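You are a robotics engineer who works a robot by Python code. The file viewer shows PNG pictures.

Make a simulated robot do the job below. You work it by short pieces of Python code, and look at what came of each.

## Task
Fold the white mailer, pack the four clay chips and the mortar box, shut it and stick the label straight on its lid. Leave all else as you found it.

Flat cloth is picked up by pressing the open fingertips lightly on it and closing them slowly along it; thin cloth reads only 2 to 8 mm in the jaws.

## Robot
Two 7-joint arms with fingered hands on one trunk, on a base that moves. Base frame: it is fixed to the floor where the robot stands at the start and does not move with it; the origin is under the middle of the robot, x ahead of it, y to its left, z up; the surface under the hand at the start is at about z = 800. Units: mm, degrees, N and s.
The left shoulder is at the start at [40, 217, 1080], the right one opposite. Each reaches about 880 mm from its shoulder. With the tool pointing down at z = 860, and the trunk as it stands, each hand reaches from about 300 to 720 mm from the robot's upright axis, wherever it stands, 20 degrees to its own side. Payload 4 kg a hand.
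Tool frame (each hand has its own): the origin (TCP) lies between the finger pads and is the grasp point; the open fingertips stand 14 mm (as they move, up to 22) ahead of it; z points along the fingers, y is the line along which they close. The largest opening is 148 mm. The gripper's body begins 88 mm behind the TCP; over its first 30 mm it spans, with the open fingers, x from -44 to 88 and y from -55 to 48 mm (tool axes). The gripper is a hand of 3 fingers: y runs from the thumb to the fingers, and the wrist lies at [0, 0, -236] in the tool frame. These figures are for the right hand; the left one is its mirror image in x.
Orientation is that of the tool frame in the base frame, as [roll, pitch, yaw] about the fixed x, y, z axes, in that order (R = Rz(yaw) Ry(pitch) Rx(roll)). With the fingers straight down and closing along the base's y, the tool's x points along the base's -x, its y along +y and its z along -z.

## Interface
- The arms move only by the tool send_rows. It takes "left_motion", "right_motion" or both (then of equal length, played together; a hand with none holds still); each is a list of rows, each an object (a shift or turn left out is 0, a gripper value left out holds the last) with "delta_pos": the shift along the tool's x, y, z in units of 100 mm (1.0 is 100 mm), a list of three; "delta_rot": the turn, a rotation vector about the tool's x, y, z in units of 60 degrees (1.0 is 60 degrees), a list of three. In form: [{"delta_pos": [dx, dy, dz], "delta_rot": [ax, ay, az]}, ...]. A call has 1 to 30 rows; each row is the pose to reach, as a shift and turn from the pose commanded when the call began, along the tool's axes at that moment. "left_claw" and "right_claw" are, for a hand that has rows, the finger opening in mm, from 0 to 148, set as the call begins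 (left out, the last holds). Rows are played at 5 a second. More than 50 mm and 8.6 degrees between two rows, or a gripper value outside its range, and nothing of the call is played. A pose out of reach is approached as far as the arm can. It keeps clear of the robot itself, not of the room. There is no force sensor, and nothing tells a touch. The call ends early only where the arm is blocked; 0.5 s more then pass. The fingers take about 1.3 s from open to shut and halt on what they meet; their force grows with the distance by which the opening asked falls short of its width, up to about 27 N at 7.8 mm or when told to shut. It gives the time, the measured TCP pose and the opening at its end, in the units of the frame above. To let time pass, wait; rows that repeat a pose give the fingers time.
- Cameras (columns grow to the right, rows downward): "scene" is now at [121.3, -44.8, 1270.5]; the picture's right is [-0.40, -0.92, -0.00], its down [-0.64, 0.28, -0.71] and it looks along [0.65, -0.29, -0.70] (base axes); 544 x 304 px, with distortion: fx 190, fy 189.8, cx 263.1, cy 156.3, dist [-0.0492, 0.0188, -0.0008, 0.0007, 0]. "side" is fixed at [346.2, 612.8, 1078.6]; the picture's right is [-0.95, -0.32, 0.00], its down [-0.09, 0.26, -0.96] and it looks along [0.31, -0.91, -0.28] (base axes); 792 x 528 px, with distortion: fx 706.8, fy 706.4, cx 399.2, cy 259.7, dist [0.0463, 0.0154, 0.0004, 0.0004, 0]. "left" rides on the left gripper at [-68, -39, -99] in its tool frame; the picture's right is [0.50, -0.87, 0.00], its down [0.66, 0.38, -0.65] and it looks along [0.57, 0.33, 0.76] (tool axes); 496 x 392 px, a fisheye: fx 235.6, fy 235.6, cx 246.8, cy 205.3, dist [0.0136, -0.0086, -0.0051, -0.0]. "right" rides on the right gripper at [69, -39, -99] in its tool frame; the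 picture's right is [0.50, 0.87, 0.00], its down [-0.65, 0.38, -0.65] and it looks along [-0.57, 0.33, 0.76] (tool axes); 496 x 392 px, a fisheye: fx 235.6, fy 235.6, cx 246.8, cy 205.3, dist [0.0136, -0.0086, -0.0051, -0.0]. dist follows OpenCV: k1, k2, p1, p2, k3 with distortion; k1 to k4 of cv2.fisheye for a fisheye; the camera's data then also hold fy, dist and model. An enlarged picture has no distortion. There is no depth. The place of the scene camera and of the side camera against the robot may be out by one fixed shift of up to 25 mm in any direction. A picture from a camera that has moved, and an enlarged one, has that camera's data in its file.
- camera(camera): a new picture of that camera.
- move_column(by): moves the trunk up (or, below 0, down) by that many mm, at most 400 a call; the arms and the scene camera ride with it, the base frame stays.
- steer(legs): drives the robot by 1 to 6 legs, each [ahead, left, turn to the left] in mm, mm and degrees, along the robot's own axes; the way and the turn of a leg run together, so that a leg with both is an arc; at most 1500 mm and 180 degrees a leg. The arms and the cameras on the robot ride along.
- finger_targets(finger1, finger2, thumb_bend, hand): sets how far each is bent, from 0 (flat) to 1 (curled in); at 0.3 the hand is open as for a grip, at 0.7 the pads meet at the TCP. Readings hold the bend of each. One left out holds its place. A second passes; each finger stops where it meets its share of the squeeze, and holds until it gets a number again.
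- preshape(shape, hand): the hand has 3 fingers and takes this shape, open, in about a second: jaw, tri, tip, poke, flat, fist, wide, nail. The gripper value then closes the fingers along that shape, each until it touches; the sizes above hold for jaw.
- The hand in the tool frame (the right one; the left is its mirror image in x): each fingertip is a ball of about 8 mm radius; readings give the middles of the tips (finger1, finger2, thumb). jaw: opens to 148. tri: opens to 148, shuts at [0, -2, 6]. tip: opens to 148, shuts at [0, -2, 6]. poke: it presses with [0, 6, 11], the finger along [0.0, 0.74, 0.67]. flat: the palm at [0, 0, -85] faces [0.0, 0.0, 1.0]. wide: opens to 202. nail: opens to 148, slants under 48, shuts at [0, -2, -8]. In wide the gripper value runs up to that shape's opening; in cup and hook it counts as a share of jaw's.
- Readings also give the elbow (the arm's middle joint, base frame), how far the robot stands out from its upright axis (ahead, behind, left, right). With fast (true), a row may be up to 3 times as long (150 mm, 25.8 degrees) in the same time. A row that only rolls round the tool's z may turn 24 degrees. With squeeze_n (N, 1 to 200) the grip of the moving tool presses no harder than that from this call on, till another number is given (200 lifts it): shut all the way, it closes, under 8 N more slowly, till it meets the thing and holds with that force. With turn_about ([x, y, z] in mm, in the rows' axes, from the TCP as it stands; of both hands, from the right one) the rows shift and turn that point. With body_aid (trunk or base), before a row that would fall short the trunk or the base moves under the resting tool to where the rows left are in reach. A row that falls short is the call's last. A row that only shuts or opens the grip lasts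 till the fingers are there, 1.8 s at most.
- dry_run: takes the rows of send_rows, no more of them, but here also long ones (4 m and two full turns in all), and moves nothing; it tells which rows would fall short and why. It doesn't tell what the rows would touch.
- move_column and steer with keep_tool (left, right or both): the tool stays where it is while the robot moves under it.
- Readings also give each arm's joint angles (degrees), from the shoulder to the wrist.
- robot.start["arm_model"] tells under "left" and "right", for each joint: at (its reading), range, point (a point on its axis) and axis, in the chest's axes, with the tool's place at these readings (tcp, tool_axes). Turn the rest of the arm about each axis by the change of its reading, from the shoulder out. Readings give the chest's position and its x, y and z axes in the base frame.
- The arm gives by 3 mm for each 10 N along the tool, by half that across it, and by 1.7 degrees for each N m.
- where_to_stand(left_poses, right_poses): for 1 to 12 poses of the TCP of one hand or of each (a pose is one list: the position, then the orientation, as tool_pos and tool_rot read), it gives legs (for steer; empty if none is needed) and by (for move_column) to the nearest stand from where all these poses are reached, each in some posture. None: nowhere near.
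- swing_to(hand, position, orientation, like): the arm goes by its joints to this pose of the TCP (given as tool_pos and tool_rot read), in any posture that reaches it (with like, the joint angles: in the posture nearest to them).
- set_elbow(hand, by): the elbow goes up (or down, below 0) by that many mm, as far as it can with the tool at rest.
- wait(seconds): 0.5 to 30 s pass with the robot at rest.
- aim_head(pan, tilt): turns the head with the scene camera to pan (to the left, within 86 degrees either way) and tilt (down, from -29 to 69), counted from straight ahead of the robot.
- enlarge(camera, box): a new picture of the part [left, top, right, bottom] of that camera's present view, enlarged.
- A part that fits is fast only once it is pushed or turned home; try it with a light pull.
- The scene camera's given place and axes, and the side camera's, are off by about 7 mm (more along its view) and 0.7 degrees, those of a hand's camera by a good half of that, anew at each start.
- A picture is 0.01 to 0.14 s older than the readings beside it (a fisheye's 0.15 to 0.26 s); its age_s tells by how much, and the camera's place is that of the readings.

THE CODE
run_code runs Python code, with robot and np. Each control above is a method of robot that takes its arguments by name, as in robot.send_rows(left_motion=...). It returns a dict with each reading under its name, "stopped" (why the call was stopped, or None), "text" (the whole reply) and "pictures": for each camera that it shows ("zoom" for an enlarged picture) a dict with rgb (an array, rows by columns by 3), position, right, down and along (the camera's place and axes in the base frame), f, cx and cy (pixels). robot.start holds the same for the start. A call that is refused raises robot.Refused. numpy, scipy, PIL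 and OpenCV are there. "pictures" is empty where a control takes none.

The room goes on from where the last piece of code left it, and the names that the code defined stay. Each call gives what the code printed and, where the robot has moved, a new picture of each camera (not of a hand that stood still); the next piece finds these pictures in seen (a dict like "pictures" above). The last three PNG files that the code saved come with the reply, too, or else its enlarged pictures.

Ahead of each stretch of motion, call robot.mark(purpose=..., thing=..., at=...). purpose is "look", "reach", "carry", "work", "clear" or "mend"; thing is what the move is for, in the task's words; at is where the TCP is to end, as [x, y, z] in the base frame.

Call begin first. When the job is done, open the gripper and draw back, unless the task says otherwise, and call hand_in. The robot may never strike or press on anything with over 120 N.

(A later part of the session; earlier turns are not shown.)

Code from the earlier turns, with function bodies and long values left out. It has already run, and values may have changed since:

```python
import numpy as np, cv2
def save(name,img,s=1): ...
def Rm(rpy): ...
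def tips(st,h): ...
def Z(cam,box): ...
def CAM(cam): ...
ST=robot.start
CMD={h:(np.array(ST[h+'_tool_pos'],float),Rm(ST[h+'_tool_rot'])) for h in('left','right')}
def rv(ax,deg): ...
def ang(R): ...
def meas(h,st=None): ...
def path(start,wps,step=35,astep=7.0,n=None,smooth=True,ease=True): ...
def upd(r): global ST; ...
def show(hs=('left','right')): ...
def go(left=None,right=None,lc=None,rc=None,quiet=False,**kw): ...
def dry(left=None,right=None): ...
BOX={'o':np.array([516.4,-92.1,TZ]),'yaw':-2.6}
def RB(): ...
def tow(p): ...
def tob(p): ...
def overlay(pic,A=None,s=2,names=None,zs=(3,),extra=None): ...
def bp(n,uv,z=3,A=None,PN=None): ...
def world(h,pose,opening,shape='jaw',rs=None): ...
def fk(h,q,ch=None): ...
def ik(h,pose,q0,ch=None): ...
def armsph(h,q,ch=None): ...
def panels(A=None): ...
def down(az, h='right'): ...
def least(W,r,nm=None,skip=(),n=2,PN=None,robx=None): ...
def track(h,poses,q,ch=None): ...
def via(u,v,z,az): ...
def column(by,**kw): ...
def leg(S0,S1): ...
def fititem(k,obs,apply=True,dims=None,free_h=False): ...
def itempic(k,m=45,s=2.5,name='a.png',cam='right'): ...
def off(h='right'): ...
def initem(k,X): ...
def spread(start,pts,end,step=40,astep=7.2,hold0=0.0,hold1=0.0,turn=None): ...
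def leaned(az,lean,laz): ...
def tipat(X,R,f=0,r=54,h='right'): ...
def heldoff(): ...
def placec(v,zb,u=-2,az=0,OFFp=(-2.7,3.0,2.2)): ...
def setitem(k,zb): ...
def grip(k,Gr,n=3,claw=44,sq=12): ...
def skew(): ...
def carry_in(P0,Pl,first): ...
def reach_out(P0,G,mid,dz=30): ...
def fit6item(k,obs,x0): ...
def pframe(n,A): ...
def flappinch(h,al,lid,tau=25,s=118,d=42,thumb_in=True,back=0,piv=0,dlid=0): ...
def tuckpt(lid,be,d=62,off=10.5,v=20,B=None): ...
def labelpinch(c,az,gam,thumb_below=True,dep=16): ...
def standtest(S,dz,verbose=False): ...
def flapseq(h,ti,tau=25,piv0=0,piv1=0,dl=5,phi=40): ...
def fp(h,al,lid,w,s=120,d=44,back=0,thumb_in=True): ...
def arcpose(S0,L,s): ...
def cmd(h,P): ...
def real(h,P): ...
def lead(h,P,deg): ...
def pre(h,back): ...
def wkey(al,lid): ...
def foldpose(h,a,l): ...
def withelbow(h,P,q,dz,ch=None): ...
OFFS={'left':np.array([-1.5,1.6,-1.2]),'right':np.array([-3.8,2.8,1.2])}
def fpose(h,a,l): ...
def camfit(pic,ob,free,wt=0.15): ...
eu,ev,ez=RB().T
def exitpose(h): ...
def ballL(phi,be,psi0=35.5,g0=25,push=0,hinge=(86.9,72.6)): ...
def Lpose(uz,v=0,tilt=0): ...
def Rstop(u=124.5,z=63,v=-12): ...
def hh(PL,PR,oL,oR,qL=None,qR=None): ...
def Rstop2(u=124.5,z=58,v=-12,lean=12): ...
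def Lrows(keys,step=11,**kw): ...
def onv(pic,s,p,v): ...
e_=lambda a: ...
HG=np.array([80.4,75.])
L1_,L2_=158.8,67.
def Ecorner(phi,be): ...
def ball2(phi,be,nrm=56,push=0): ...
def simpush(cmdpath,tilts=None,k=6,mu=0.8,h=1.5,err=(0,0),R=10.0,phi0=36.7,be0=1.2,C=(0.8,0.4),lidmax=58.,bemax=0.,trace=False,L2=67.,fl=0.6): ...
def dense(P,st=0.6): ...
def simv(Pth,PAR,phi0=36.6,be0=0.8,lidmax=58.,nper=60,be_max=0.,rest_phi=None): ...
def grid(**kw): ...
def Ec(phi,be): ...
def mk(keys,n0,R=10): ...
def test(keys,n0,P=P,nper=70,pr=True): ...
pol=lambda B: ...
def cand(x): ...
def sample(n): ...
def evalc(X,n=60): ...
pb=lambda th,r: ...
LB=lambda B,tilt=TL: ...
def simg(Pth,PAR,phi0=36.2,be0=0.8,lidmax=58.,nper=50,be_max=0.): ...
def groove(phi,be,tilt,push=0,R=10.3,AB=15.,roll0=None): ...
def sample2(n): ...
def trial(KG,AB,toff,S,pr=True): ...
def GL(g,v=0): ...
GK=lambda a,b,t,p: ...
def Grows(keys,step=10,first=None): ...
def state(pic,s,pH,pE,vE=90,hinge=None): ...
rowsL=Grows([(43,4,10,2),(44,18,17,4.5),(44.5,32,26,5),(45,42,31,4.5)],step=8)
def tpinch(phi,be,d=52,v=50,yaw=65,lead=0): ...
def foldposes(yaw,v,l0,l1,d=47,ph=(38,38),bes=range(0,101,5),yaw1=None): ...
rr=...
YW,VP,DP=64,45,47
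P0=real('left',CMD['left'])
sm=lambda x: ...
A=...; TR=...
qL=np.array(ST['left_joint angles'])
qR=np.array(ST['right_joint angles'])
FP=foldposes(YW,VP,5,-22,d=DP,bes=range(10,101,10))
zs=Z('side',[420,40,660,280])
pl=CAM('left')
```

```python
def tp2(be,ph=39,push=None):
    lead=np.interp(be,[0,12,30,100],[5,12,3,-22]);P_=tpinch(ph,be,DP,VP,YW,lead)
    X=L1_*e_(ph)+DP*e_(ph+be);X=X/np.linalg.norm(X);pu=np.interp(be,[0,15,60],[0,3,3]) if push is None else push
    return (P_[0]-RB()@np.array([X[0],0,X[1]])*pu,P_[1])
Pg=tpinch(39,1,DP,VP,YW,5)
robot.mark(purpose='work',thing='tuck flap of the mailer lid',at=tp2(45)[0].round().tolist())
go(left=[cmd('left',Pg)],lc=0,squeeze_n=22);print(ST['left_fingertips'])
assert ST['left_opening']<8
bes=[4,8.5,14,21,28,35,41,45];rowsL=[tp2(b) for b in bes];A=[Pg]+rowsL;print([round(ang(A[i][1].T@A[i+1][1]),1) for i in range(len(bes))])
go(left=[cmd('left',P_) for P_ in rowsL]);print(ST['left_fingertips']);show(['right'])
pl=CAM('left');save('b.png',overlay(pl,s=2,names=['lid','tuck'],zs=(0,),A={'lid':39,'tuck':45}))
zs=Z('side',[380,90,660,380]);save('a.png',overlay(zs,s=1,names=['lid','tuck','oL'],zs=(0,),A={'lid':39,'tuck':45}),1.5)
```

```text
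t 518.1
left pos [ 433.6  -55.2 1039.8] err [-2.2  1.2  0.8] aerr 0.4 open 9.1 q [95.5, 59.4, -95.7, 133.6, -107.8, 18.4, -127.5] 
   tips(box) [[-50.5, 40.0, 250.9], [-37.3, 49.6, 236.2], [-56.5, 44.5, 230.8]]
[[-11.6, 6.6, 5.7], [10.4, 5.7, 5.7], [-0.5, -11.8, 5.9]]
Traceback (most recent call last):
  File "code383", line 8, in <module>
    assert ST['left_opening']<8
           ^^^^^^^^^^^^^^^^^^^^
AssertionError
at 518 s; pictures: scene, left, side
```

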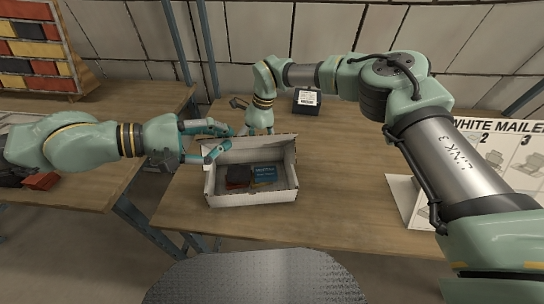

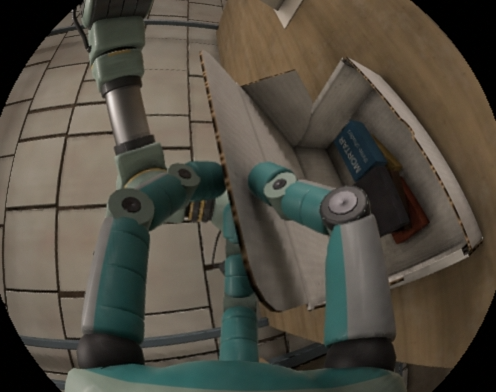

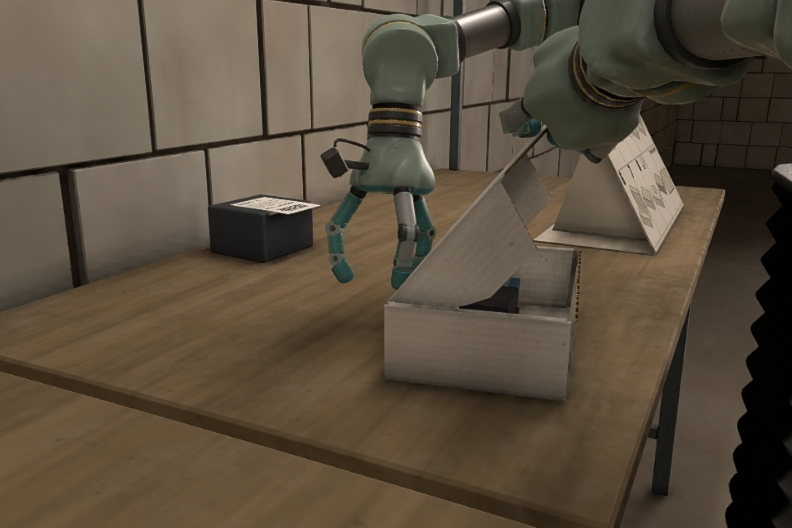

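```python
upd(robot.wait(seconds=0.5));print(ST['left_opening'],ST['left_fingertips'],off('left'))
assert ST['left_opening']<7
OFFS['left']=np.array([-2.2,1.2,0.3])
bes=[4,8.5,14,21,28,35,41,45];rowsL=[tp2(b) for b in bes];A=[Pg]+rowsL;print([round(ang(A[i][1].T@A[i+1][1]),1) for i in range(len(bes))])
go(left=[cmd('left',P_) for P_ in rowsL]);print(ST['left_fingertips']);show(['right'])
pl=CAM('left');save('b.png',overlay(pl,s=2,names=['lid','tuck'],zs=(0,),A={'lid':39,'tuck':45}))
zs=Z('side',[380,90,660,380]);save('a.png',overlay(zs,s=1,names=['lid','tuck','oL'],zs=(0,),A={'lid':39,'tuck':45}),1.5)
```

```text
4.2 [[-8.4, 4.8, 6.3], [7.4, 4.8, 5.6], [-0.5, -11.8, 5.9]] [-2.   1.1  1.1]
[np.float64(5.3), np.float64(7.1), np.float64(6.5), np.float64(3.5), np.float64(3.5), np.float64(4.2), np.float64(3.9), np.float64(2.6)]
t 520.8
left pos [ 411.5  -56.1 1005.7] err [-7.8  1.1  1.8] aerr 0.4 open 4.9 q [53.3, 59.9, -66.9, 140.9, -162.6, 19.1, -128.5] 
   tips(box) [[-72.1, 44.8, 213.2], [-64.2, 48.2, 209.5], [-70.6, 47.0, 198.1]]
[[-3.7, 6.6, 4.7], [5.3, 4.1, 5.3], [0.6, -8.2, 4.3]]
right pos [ 607.  -108.7  863.1] err [-2.4  2.   3.8] aerr 0.6 open 74.8 q [99.4, 8.4, -114.8, 60.0, -82.4, 78.5, -102.3] 
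   tips(box) [[165.9, -9.4, 57.8], [99.2, -52.9, 48.8], [95.1, 24.5, 66.1]]
at 521 s; pictures: scene, left, side, b.png, a.png
```

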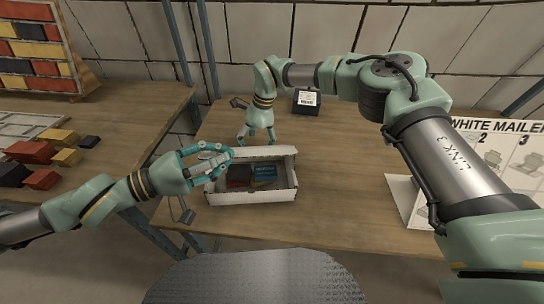

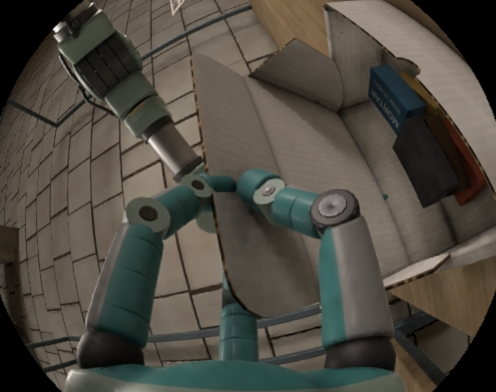

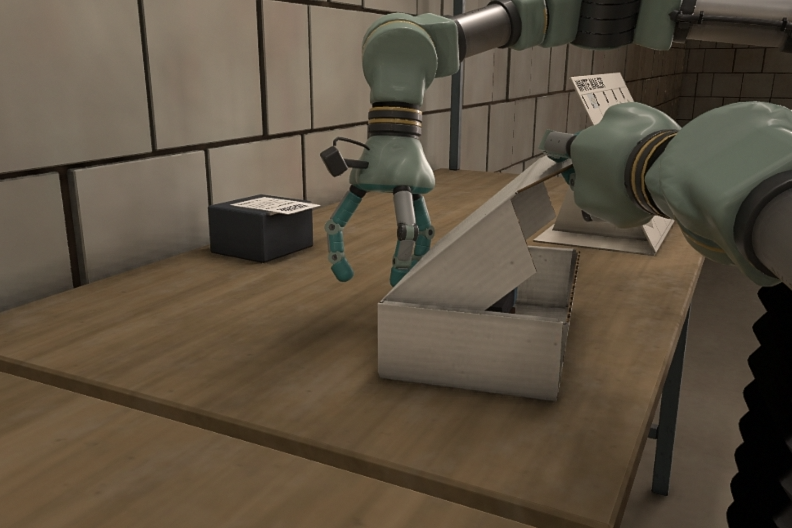

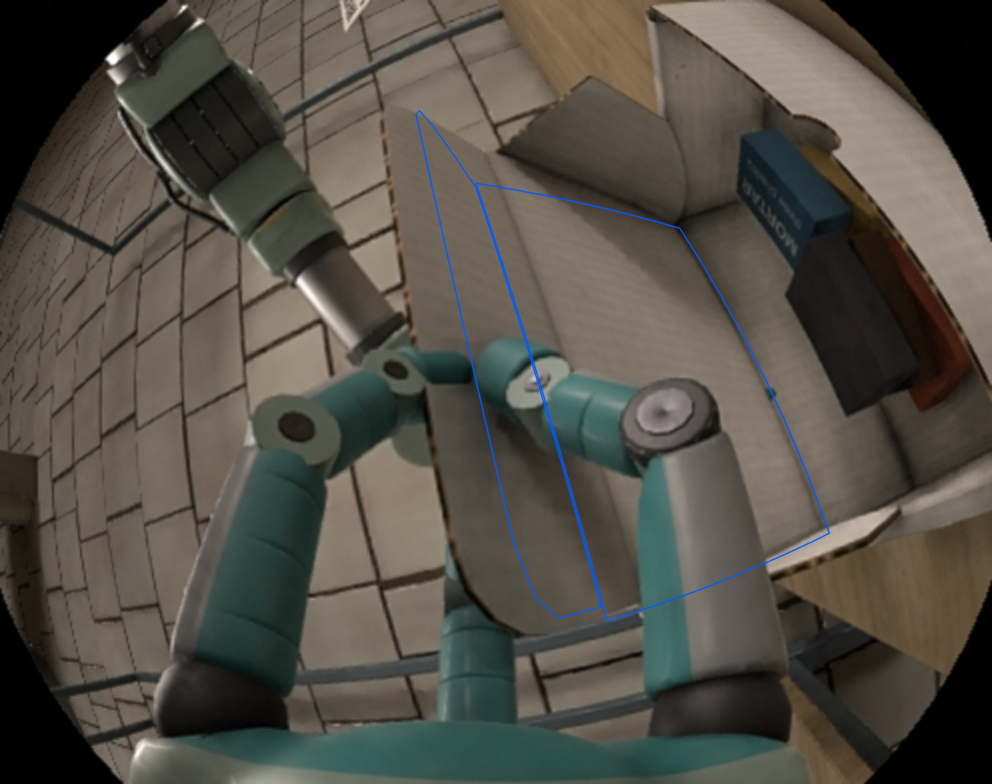

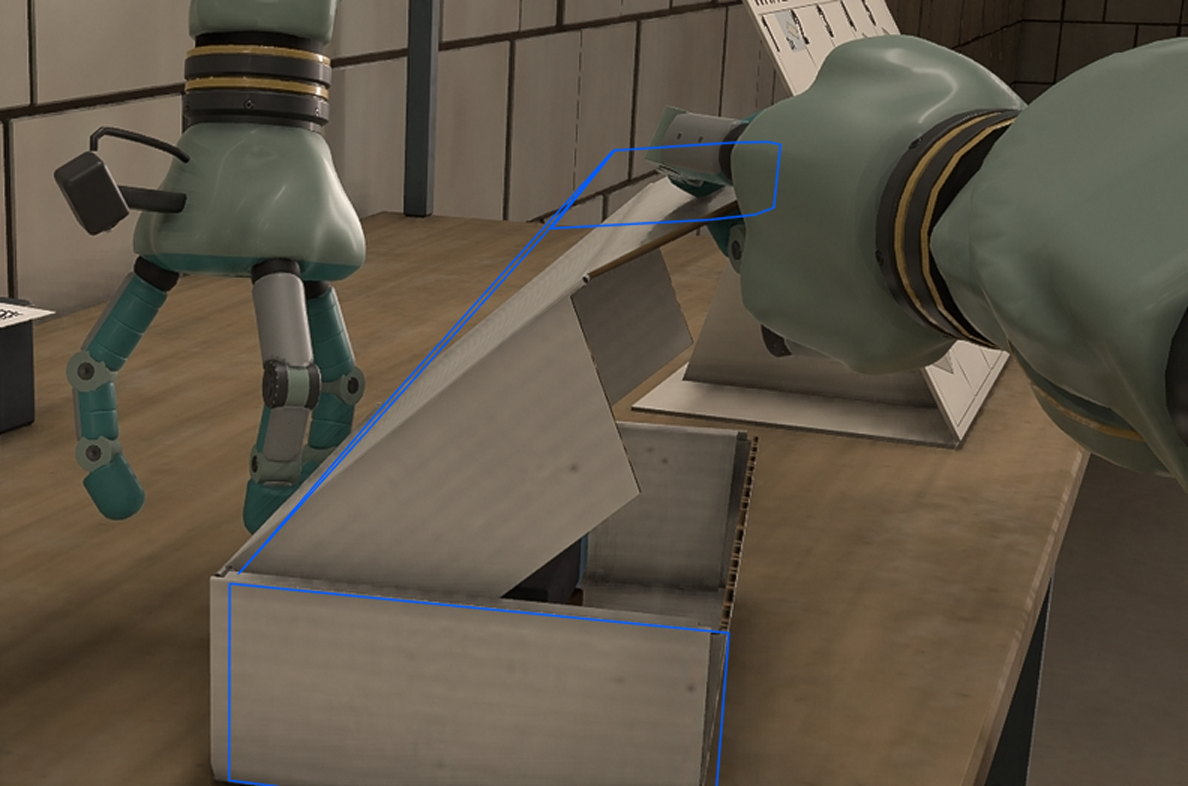

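```python
zs=Z('side',[360,160,620,420]);save('a.png',overlay(zs,s=1,names=['oL','F'],zs=(0,)),1.5)
zr=CAM('right');save('b.png',overlay(zr,s=2,names=['B','lid','oR'],zs=(0,),A={'lid':48},extra=list(tips(ST,'right'))))
zc=Z('scene',[190,130,320,220]);save('c.png',zc,2)
print(ST['left_elbow'])
```

```text
[188.4, 405.3, 993.8]
at 521 s; pictures: a.png, b.png, c.png
```

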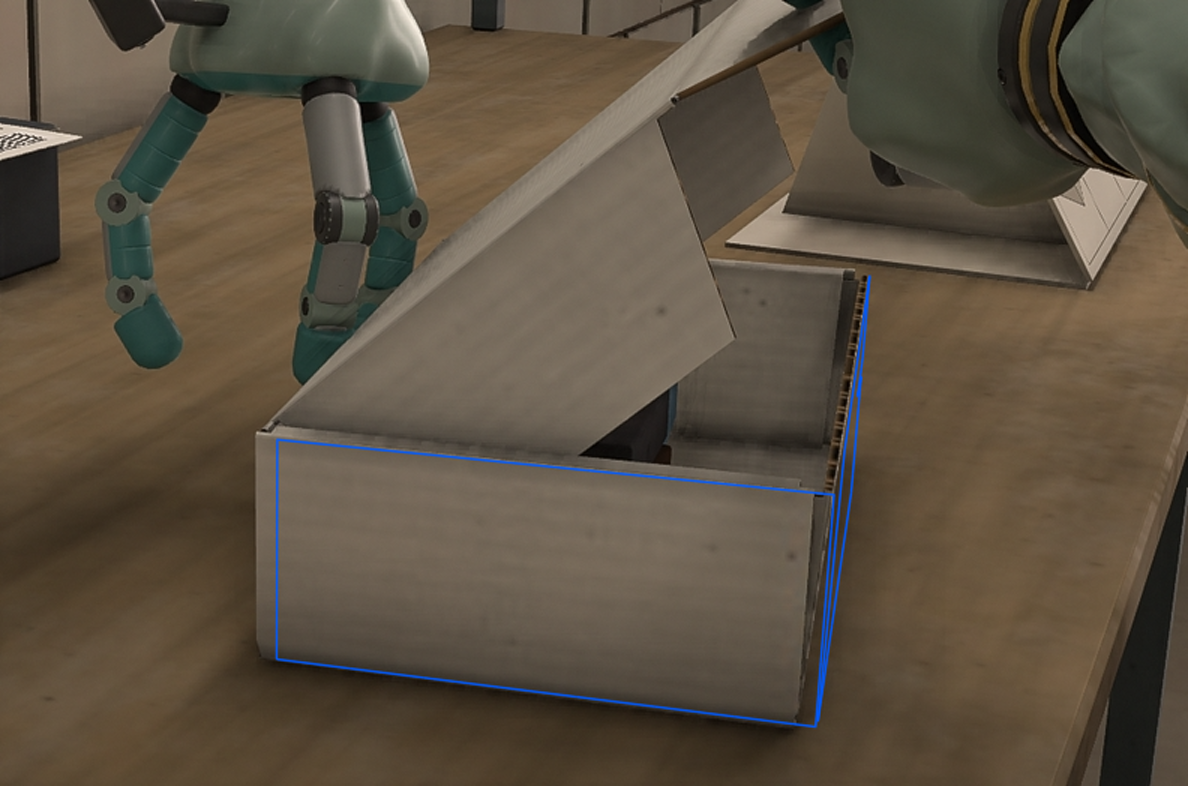

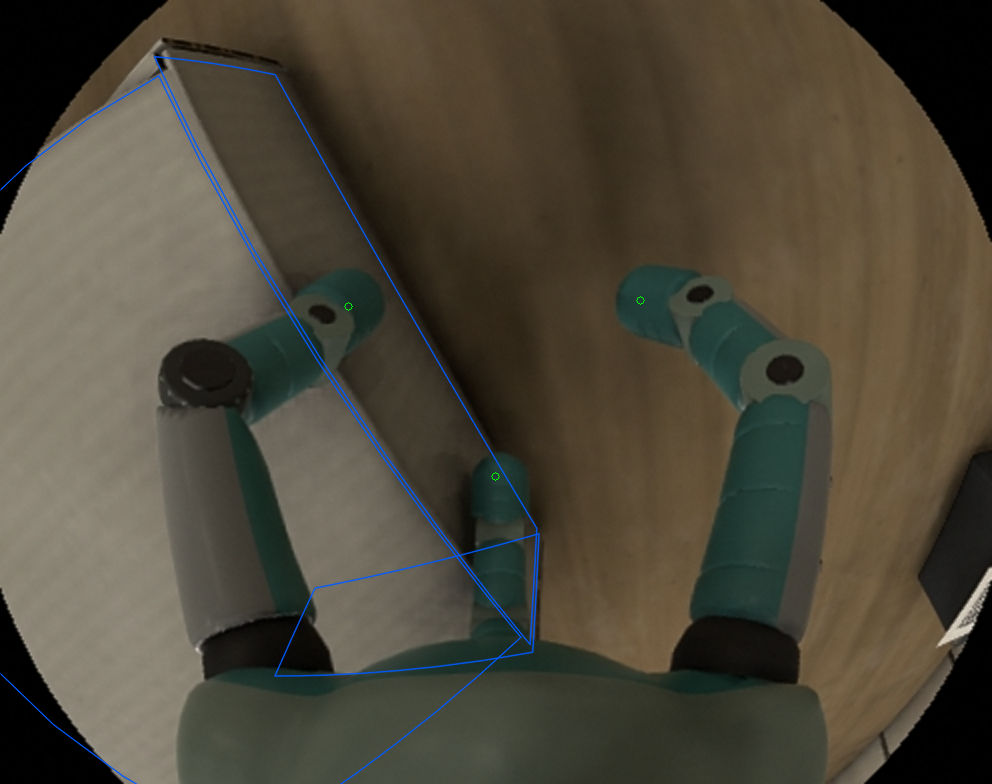

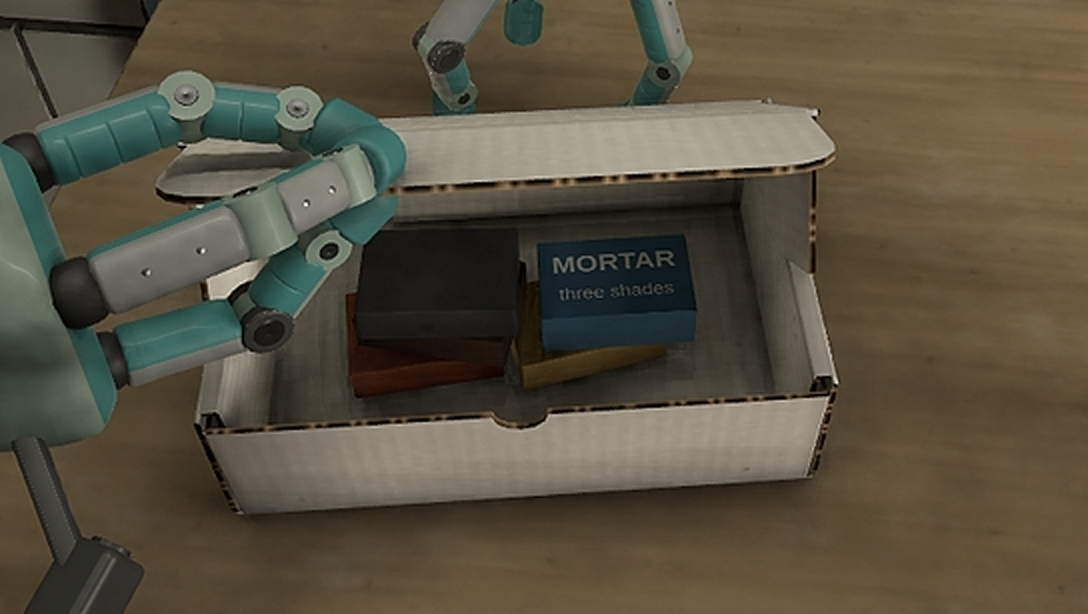

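```python
old=dict(BOX)
for n,p,v in (('rear top',(257,431),126),('front top',(813,492),126),('front bottom',(797,723),126),('far front top',(865,276),-122),('hinge',(266,430),122)): print(n,onv(zs,1.5,p,v).round(1))
for n,uv in (('oL',(82,197)),('oL',(-82,197)),('oL',(-82,124.6)),('F',(-153.3,-122))): print(bp(n,uv,0).round(1))
BOX['o']=BOX['o']+eu*3.6;BOX['yaw']-=1.1;eu,ev,ez=RB().T;print(BOX)
print('hinge',onv(zs,1.5,(266,430),122).round(1));H=onv(zs,1.5,(674,99),114);Q=onv(zs,1.5,(830,20),108.5);print(H,Q)
ph=np.degrees(np.arctan2(HG[0]-H[0],H[1]-HG[1]));d=Q-H;print(ph,np.linalg.norm(H-HG),np.degrees(np.arctan2(-d[0],d[1]))-ph)
T=tob(tips(ST,'left'));ps=np.degrees(np.arctan2(-d[0],d[1]));print([( round((t[[0,2]]-H)@e_(ps),1),round((t[[0,2]]-H)@e_(ps-90),1)) for t in T])
```

```text
rear top [88.8 76. ]
front top [-76.6  74. ]
front bottom [-77.1   1.5]
far front top [-85.4  73.7]
hinge [87.1 75.1]
[ 82.3 126.6  74.2]
[-82.3 126.6  74.2]
[-82.3 126.6   1.5]
[ -87.  -122.5   73.9]
{'o': array([ 489.9, -101.9,  799.2]), 'yaw': 2.5}
hinge [81.6 74.5]
[-36.  182.9] [-76.9 206.4]
47.18963101315054 158.7187518476954 12.88822172376372
[(np.float64(50.2), np.float64(6.2)), (np.float64(41.6), np.float64(6.8)), (np.float64(41.4), np.float64(-6.3))]
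at 521 s; pictures: none, as the robot has not moved
```

```python
HG=np.array([81.0,74.7]);DP=43
def tp3(ph,be,hand,push,v=45):
    P_=tpinch(ph,be,DP,v,YW,hand-ph-be);X=L1_*e_(ph)+DP*e_(ph+be);X=X/np.linalg.norm(X)
    return (P_[0]-RB()@np.array([X[0],0,X[1]])*push,P_[1])
P0=real('left',CMD['left']);X=tob(P0[0]+P0[1]@np.array([0,-3.3,6.]));print('cmd pinch',X.round(1),pol(X[[0,2]]))
vv=X[1]
T1=tp3(42,50,98,7,vv);X=tob(T1[0]+T1[1]@np.array([0,-3.3,6.]));print(X.round(1),pol(X[[0,2]]),ang(P0[1].T@T1[1]))
rowsL=path(P0,[T1],n=5)
T2=tp3(39,100,117,8,vv)
dry(left=[cmd('left',P_) for P_ in rowsL+[tp3(41,65,104,7.5,vv),tp3(40,80,110,8,vv),tp3(39.5,90,114,8,vv),T2]])
robot.mark(purpose='work',thing='tuck flap of the mailer lid',at=T1[0].round().tolist())
go(left=[cmd('left',P_) for P_ in rowsL],squeeze_n=27);print(ST['left_fingertips'],ST['left_elbow']);show(['right'])
zs=Z('side',[360,130,640,420]);save('a.png',overlay(zs,s=1,names=['lid','tuck','oL'],zs=(0,),A={'lid':42,'tuck':50}),1.5)
zc=Z('scene',[180,125,320,220]);save('c.png',zc,2)
```

```text
cmd pinch [-68.5  43.7 201.3] (np.float64(49.72527571277377), np.float64(195.9125034601796))
[-62.7  43.7 186.9] (np.float64(52.01953058659513), np.float64(182.32739323184887)) 16.393837045352843
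every row is in reach
left fingertips at the last pose, as now bent (base frame): [[439.0, -61.0, 966.0], [448.0, -57.0, 967.0], [449.0, -58.0, 954.0]]
t 522.4
left pos [419.1 -56.5 991.1] err [-5.1  0.4  2.4] aerr 0.3 open 5.0 q [39.6, 56.4, -58.5, 135.5, -164.9, 8.2, -144.5] 
   tips(box) [[-71.2, 41.9, 197.8], [-64.2, 47.2, 197.6], [-66.5, 46.3, 185.7]]
[[-4.3, 6.2, 5.2], [4.2, 5.0, 3.5], [0.3, -6.5, 2.5]] [167.2, 391.8, 948.3]
right pos [ 609.2 -108.   863.5] err [-0.2  2.7  4.2] aerr 0.5 open 75.1 q [99.5, 8.5, -114.8, 59.8, -82.4, 78.5, -102.6] 
   tips(box) [[164.6, -5.6, 58.2], [97.6, -50.2, 49.9], [93.1, 26.8, 66.5]]
at 522 s; pictures: scene, left, side, a.png, c.png
```

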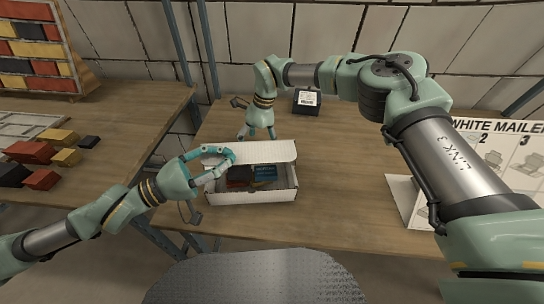

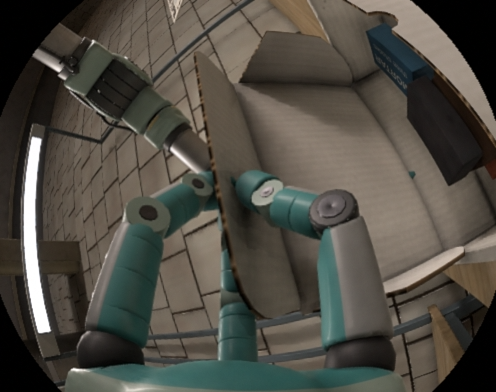

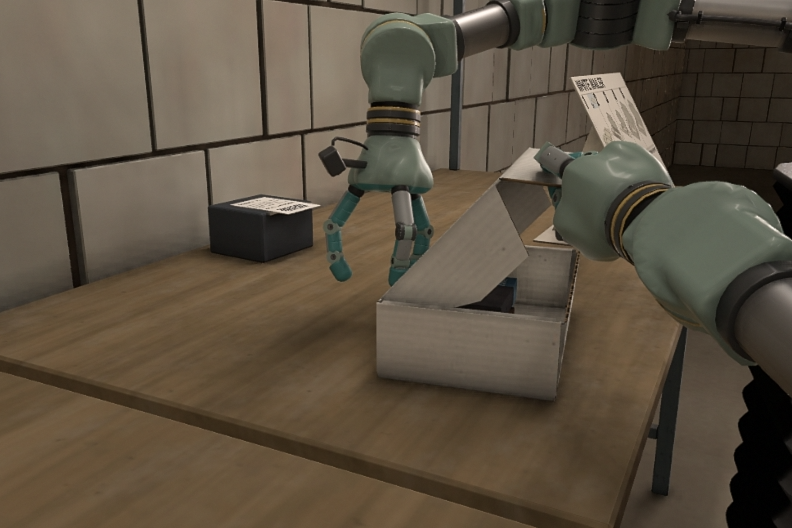

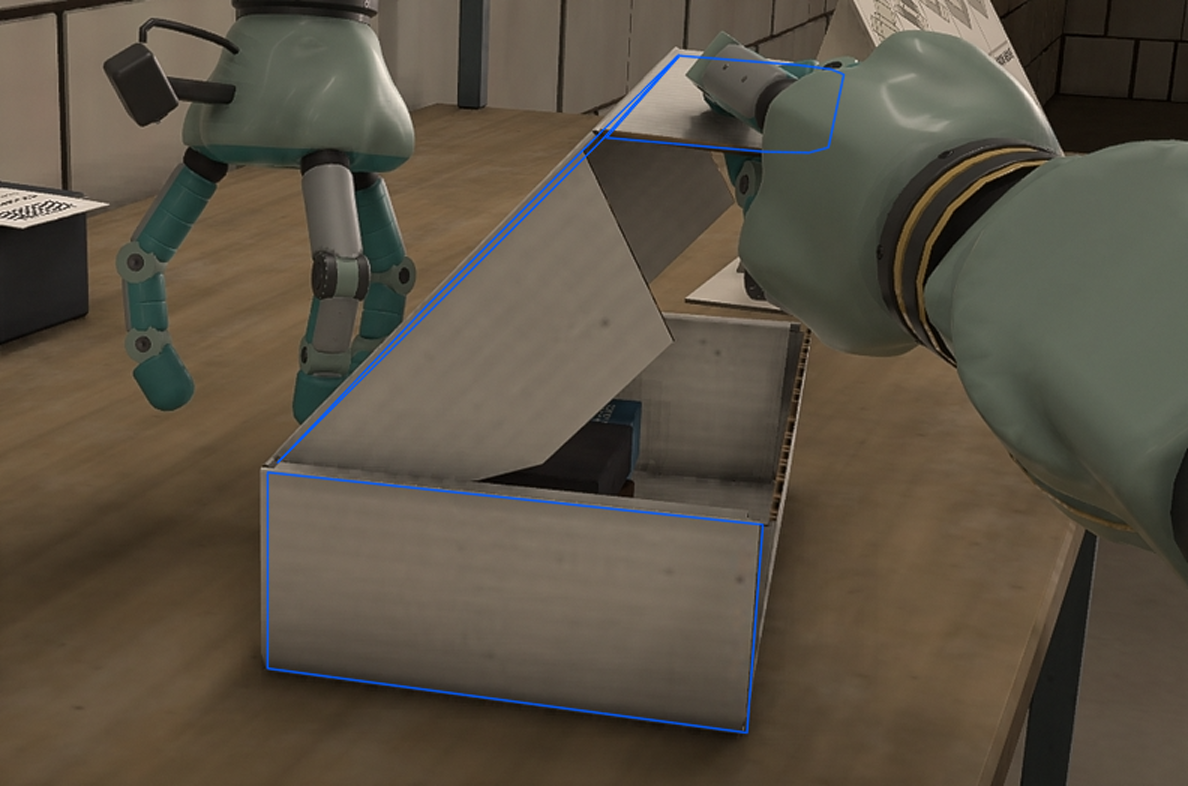

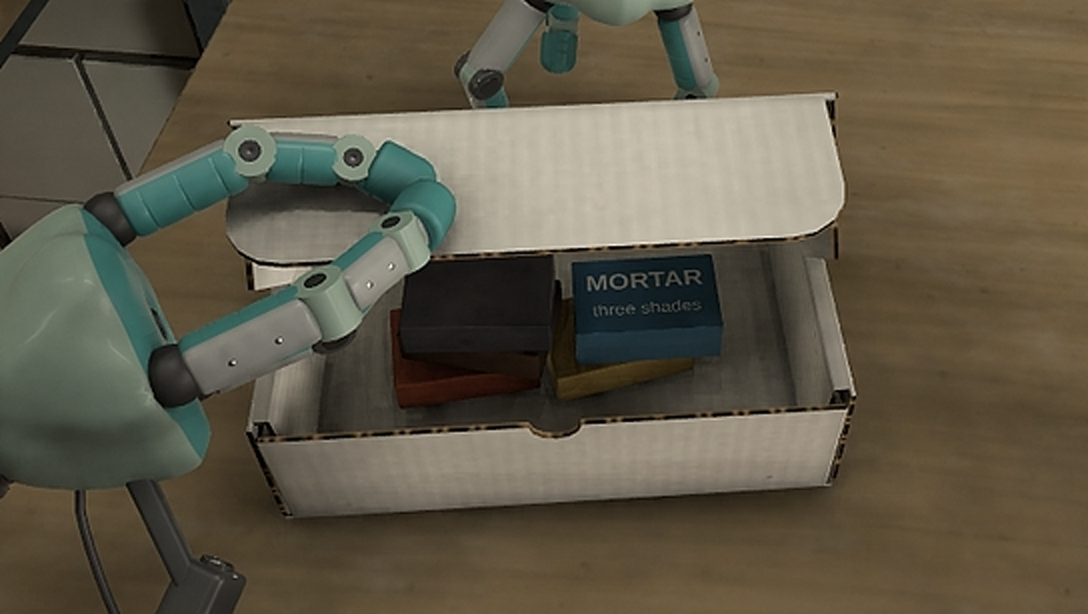

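```python
BOX['o']=BOX['o']+eu*1.6
state(zs,1.5,(597,133),(760,152),vE=108.5)
KS=[(41.5,60,101,7),(41,70,105,7),(40.5,80,109,7.5),(40,89,113,8),(39.5,96,115.5,8),(39.3,100,117,8)]
rowsL=[tp3(*k_,vv) for k_ in KS];q=np.array(ST['left_joint angles'])
for k_,P_,(q,e) in zip(KS,rowsL,track('left',rowsL,q)):
    W,r,nm=world('left',P_,3);PN=panels({'lid':k_[0],'tuck':k_[1]});Wa,ra=armsph('left',q)
    print(k_,q.round().astype(int),round(e),'elb',fk('left',q)[2][3].round(),least(W,r,nm,('tuck',),3,PN=PN),'| arm',least(Wa,ra,None,(),2,PN=PN))
robot.mark(purpose='work',thing='tuck flap of the mailer lid',at=rowsL[-1][0].round().tolist())
go(left=[cmd('left',P_) for P_ in rowsL]);print(ST['left_fingertips'],ST['left_elbow']);show(['right'])
zs=Z('side',[360,130,640,420]);save('a.png',overlay(zs,s=1,names=['lid','tuck','oL'],zs=(0,),A={'lid':39.3,'tuck':100}),1.5)
pl=CAM('left');save('b.png',overlay(pl,s=2,names=['lid','tuck'],zs=(3,),A={'lid':39.3,'tuck':100}))
```

```text
H [-23.9 193.8] E [-74.  189.7] L1 158.7 L2 50.2 phi 41.4 beta 54.4
(41.5, 60, 101, 7) [  40   55  -60  132 -164    5 -147] 0 elb [172. 391. 941.] lid:f1_2=18 dL:f2_0=22 F:f2_0=54 | arm other=53 table=112
(41, 70, 105, 7) [  38   54  -59  130 -164    1 -151] 0 elb [169. 387. 931.] dL:f2_0=15 lid:f1_2=16 F:palm=45 | arm other=45 table=98
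(40.5, 80, 109, 7.5) [  36   53  -58  127 -164   -3 -154] 0 elb [168. 382. 924.] dL:f2_0=10 lid:f1_2=14 oL:palm=36 | arm other=36 table=84
(40, 89, 113, 8) [  35   52  -58  125 -164   -7 -156] 0 elb [169. 378. 917.] dL:f2_0=7 lid:f1_2=13 F:palm=28 | arm other=29 table=72
(39.5, 96, 115.5, 8) [  35   51  -58  123 -164  -10 -158] 0 elb [170. 375. 914.] dL:f2_0=5 lid:f1_1=12 F:palm=22 | arm other=23 table=64
(39.3, 100, 117, 8) [  35   51  -58  121 -164  -12 -159] 0 elb [171. 373. 912.] dL:f2_0=4 lid:f1_1=11 oL:palm=19 | arm other=20 table=60
t 524.2
left pos [440.4 -55.2 962.2] err [-6.3  0.7  1.2] aerr 0.8 open 4.5 q [33.0, 51.2, -56.4, 122.5, -165.1, -12.5, -157.7] 
   tips(box) [[-54.8, 40.8, 165.3], [-49.8, 45.9, 172.1], [-43.6, 45.7, 156.7]]
[[-7.2, 4.6, 5.4], [1.8, 8.4, 4.2], [0.4, -8.1, 3.6]] [163.0, 371.2, 911.6]
right pos [ 609.1 -108.   863.6] err [-0.3  2.7  4.3] aerr 0.5 open 77.1 q [99.5, 8.5, -114.8, 60.1, -82.4, 78.4, -102.3] 
   tips(box) [[163.0, -5.8, 58.2], [97.2, -50.6, 49.5], [91.2, 27.9, 66.6]]
at 524 s; pictures: scene, left, side, a.png, b.png
```

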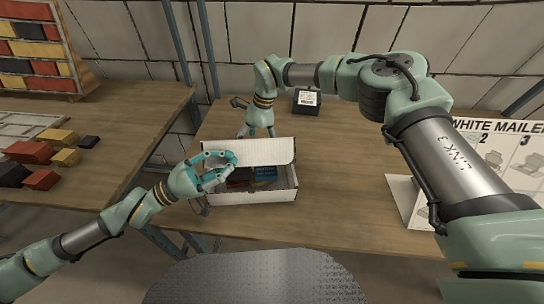

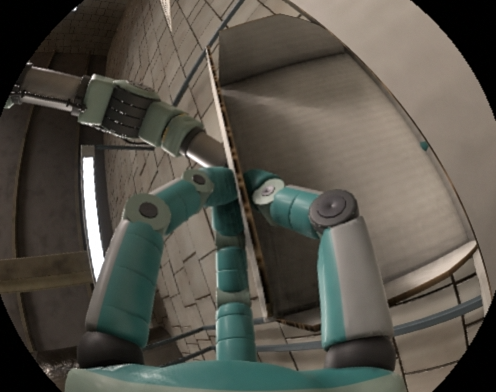

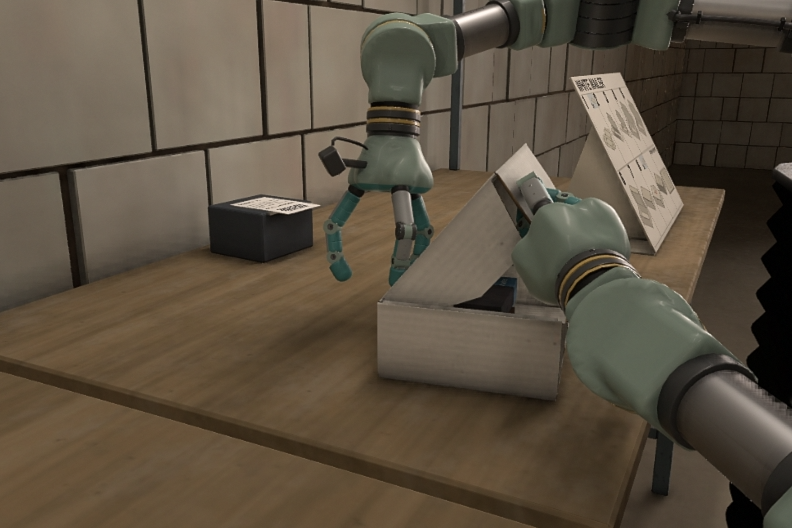

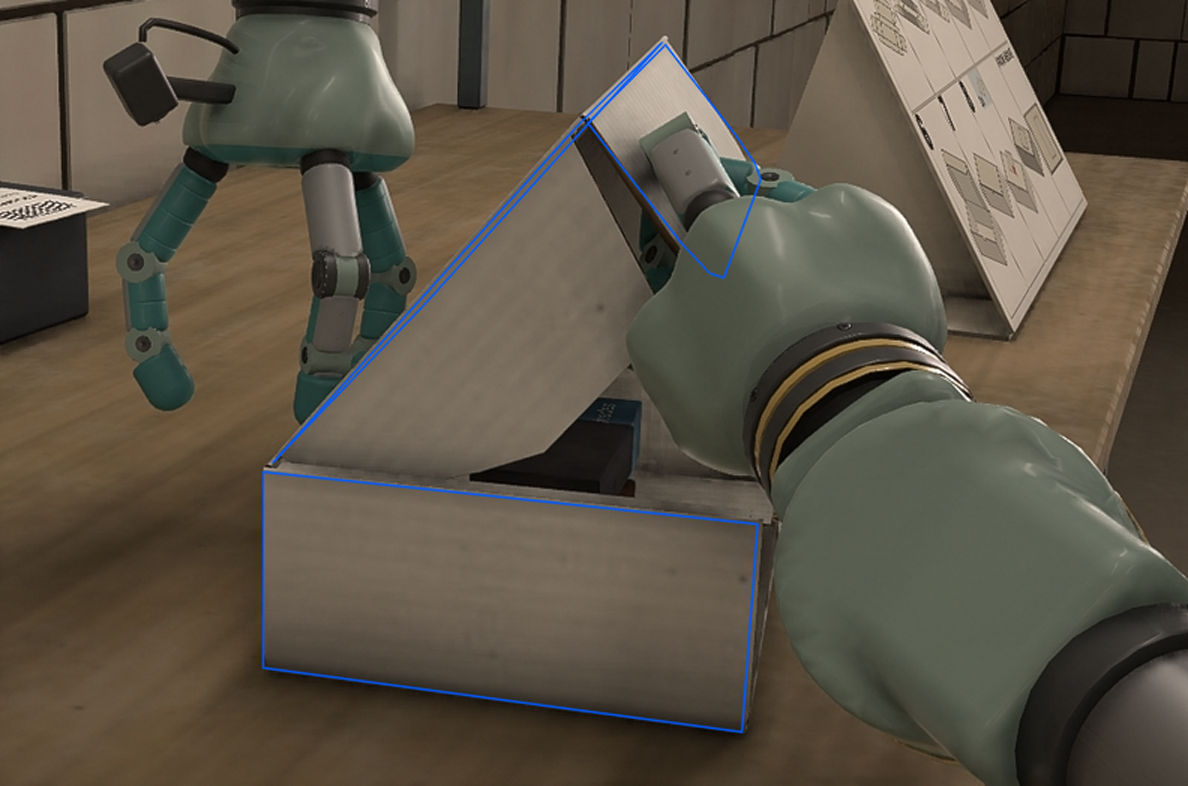

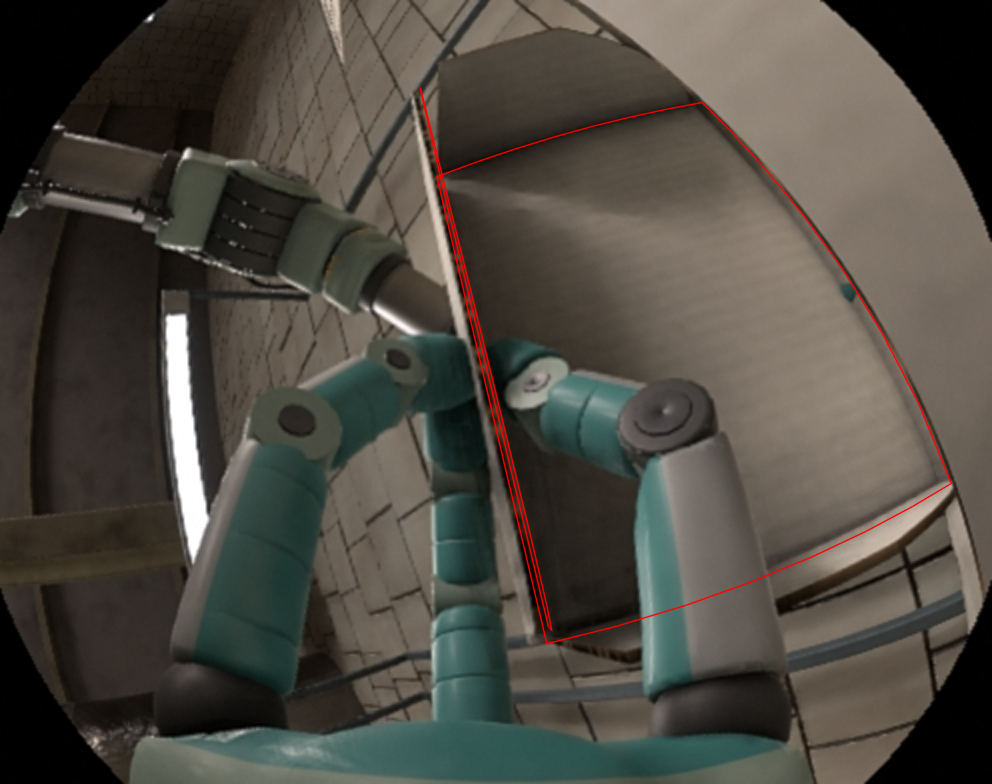

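```python
state(zs,1.5,(584,119),(676,246),vE=108.5)
OP=110;RT=OP/2+8
def thumbpt(phi,be,d,push=0,gap=7.8): return HG+L1_*e_(phi)+d*e_(phi+be)+gap*e_(phi+be-90)-push*e_(phi+be-90+np.interp(be,[55,80,100],[30,15,0]))
def TP(c,tau,v=0,r=RT):
    R=rv(-ev,tau)@down(BOX['yaw']);return (tow([c[0],v,c[1]])-R@np.array([0,-r,6.]),R)
K2=[(39.5,53,51,0,0),(46,68,48,2,1),(53,84,45,4,2.5),(59,98,43,6,4.5),(62,103,42,6.5,5.5),(66,103,42,6.5,8.5),(71,100,42,6,13.5)]
S2=[TP(thumbpt(a,b,d,p),t) for a,b,d,p,t in K2]
PRE=TP(thumbpt(39.5,53,51,0,gap=17)+[-2,0],0)
# easing back
UN=[tp3(*k_,vv) for k_ in [(39.3,96,115.5,7),(39.3,86,112,5.5),(39.3,74,106,3.5),(39.3,62,100,1.5),(39.3,54,96,0)]]
OUT=(UN[-1][0]-eu*44+ez*2+ev*8,UN[-1][1])
sw=spread(OUT,[tow([-118,45,232]),tow([-62,12,256])],PRE,step=30,hold1=0.05)
q=np.array(ST['left_joint angles']);qR=np.array(ST['right_joint angles']);PN=panels({'lid':39.3,'tuck':53})
q=track('left',UN+[OUT],q)[-1][0]
for i,(P_,(q,e)) in enumerate(zip([OUT]+sw,track('left',[OUT]+sw,q))):
    op=40 if i==0 else min(OP,40+23*i);W,r,nm=world('left',P_,op);print(op,tob(P_[0]).round(),q.round().astype(int),round(e),hh(P_,meas('right'),op,76,q,qR),least(W,r,nm,(),2,PN=PN))
for k_,P_,(q,e) in zip(K2,S2,track('left',S2,q)):
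    W,r,nm=world('left',P_,OP);print(k_,q.round().astype(int),round(e),hh(P_,meas('right'),OP,76,q,qR),'|',least(W,r,nm,('tuck',),3,PN=panels({'lid':k_[0],'tuck':k_[1]})))
dry(left=[cmd('left',P_) for P_ in UN[1::2]+[OUT]+sw+S2]);
```

```text
H [-19.6 198. ] E [-50.  158.1] L1 159.2 L2 50.1 phi 39.2 beta 104.6
Traceback (most recent call last):
  File "code389", line 16, in <module>
    op=40 if i==0 else min(OP,40+23*i);W,r,nm=world('left',P_,op);print(op,tob(P_[0]).round(),q.round().astype(int),round(e),hh(P_,meas('right'),op,76,q,qR),least(W,r,nm,(),2,PN=PN))
                                                                                                                                                             ~~~~~^^^^^^^^^^^^^^^^^^^
  File "code276", line 16, in least
    for k,d in obst(W,skip,PN,robx).items():
               ~~~~^^^^^^^^^^^^^^^^
  File "code276", line 7, in obst
    D=envd(W,robx);D['card']=cardd(W)
  File "code86", line 4, in envd
    Q=(W-[351.6,181.5,0])@RT;x,y,hd=ST['robot x, y, heading'] if not isinstance(robx,(tuple,list)) else robx
      ~~~~~~~~~~~~~~~~~~~^~~
ValueError: matmul: Input operand 1 does not have enough dimensions (has 0, gufunc core with signature (n?,k),(k,m?)->(n?,m?) requires 1)
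at 524 s; pictures: none, as the robot has not moved
```

```python
RT=Rm([0,0,-8.0]);RTH=OP/2+8
def TP(c,tau,v=0,r=RTH):
    R=rv(-ev,tau)@down(BOX['yaw']);return (tow([c[0],v,c[1]])-R@np.array([0,-r,6.]),R)
q=np.array(ST['left_joint angles']);PN=panels({'lid':39.3,'tuck':55})
q=track('left',UN+[OUT],q)[-1][0]
for i,(P_,(q,e)) in enumerate(zip([OUT]+sw,track('left',[OUT]+sw,q))):
    op=40 if i==0 else min(OP,40+23*i);W,r,nm=world('left',P_,op);print(op,tob(P_[0]).round(),q.round().astype(int),round(e),hh(P_,meas('right'),op,76,q,qR),least(W,r,nm,(),2,PN=PN))
for k_,P_,(q,e) in zip(K2,S2,track('left',S2,q)):
    W,r,nm=world('left',P_,OP);print(k_,q.round().astype(int),round(e),hh(P_,meas('right'),OP,76,q,qR),'|',least(W,r,nm,('tuck',),3,PN=panels({'lid':k_[0],'tuck':k_[1]})))
dry(left=[cmd('left',P_) for P_ in UN[1::2]+[OUT]+sw+S2]);
```

```text
40 [-109.   57.  200.] [  34   59  -53  143 -160   14 -150] 0 tip1-palm 176 tuck:tip2=15 belly:cam=30
63 [-113.   56.  207.] [  37   59  -53  144 -152   19 -154] 12 tip1-palm 175 tuck:tip2=23 belly:cam=30
86 [-116.   54.  214.] [  41   59  -52  144 -141   25 -160] 25 tip1-arm 173 tuck:tip2=31 belly:cam=37
109 [-117.   51.  221.] [  46   57  -49  144 -132   36 -164] 35 tip1-arm 166 tuck:tip2=39 belly:cam=48
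110 [-118.   48.  228.] [  55   55  -49  144 -129   50 -162] 43 tip1-arm 164 tuck:tip2=40 lid:tip1=62
110 [-117.   43.  234.] [  68   50  -53  144 -130   66 -154] 44 tip1-arm 161 tuck:tip2=42 lid:tip1=64
110 [-109.   36.  242.] [  80   44  -59  144 -135   81 -144] 35 tip1-arm 151 tuck:tip2=38 lid:tip1=62
110 [-93.  26. 249.] [  89   38  -65  144 -142   92 -134] 16 tip0-arm 133 tuck:tip2=28 lid:tip1=59
110 [-74.  17. 254.] [  93   34  -68  141 -144   98 -130] 0 tip0-arm 106 tuck:tip2=19 lid:tip1=58
110 [-60.  11. 256.] [  96   30  -69  134 -139  102 -132] 0 tip0-arm 87 tuck:tip2=17 lid:tip1=57
110 [-50.   8. 255.] [  98   27  -70  127 -134  106 -133] 0 tip0-arm 73 tuck:tip2=18 lid:tip1=55
110 [-41.   6. 252.] [ 100   24  -72  120 -131  109 -135] 0 f0_2-arm 61 tuck:tip2=19 lid:tip1=52
110 [-33.   4. 248.] [ 101   21  -74  113 -128  112 -137] 0 f0_2-arm 50 tuck:tip2=20 lid:tip1=49
110 [-26.   2. 243.] [ 103   18  -76  106 -126  115 -139] 0 f0_1-arm 41 tuck:tip2=21 lid:tip1=46
110 [-21.   1. 238.] [ 103   16  -78  100 -124  118 -141] 0 f0_1-arm 31 tuck:tip2=20 lid:tip1=42
110 [-17.   1. 232.] [ 104   13  -81   93 -122  121 -143] 0 f0_1-arm 24 tuck:tip2=19 lid:tip0=38
110 [-13.   0. 225.] [ 105   11  -83   87 -120  124 -146] 0 f0_1-arm 20 tuck:tip2=18 lid:tip0=34
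110 [-11.  -0. 218.] [ 104   11  -84   86 -120  124 -146] 0 f0_1-arm 20 tuck:tip2=11 lid:tip0=32
(39.5, 53, 51, 0, 0) [ 103   11  -84   86 -121  123 -146] 0 f0_0-arm 22 | lid:tip0=28 dL:tip1=61 dR:tip0=61
(46, 68, 48, 2, 1) [  99   12  -84   91 -123  121 -141] 0 palm-arm 41 | lid:tip0=17 dL:tip1=55 dR:tip0=55
(53, 84, 45, 4, 2.5) [  96   12  -85   94 -126  118 -138] 0 f0_2-palm 47 | lid:tip1=8 dL:f1_2=52 dR:f0_2=52
(59, 98, 43, 6, 4.5) [  94   12  -86   96 -129  116 -136] 0 f0_1-palm 44 | lid:tip1=4 F:tip2=37 dL:f1_2=51
(62, 103, 42, 6.5, 5.5) [  93   13  -86   96 -130  115 -135] 0 f0_1-palm 43 | lid:tip0=3 F:tip2=30 black:tip1=48
(66, 103, 42, 6.5, 8.5) [  92   13  -86  100 -133  114 -131] 0 f0_1-palm 48 | lid:tip0=2 F:tip2=20 black:tip1=42
(71, 100, 42, 6, 13.5) [  92   14  -88  106 -139  114 -126] 0 f1_2-f2_1 55 | lid:tip0=1 F:tip2=8 black:tip1=37
left hand would fall short: row 4, 5, 6, 7, 8, 9, 10, 11, 12, 13, 14, 15, 16, 17, 18, 19, 20, 21, 22, 23, 24, 25, 26, 27 (row 4: joint 4 at its end (1 is at the shoulder); short by 7.0 mm and 5.0 degrees; another posture of the arm reaches the last pose; with body_aid the robot looks for a place from which the rows are in reach)
left fingertips at the last pose, as now bent (base frame): [[480.0, -109.0, 899.0], [483.0, -100.0, 901.0], [467.0, -103.0, 898.0]]
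at 524 s; pictures: scene, side
```

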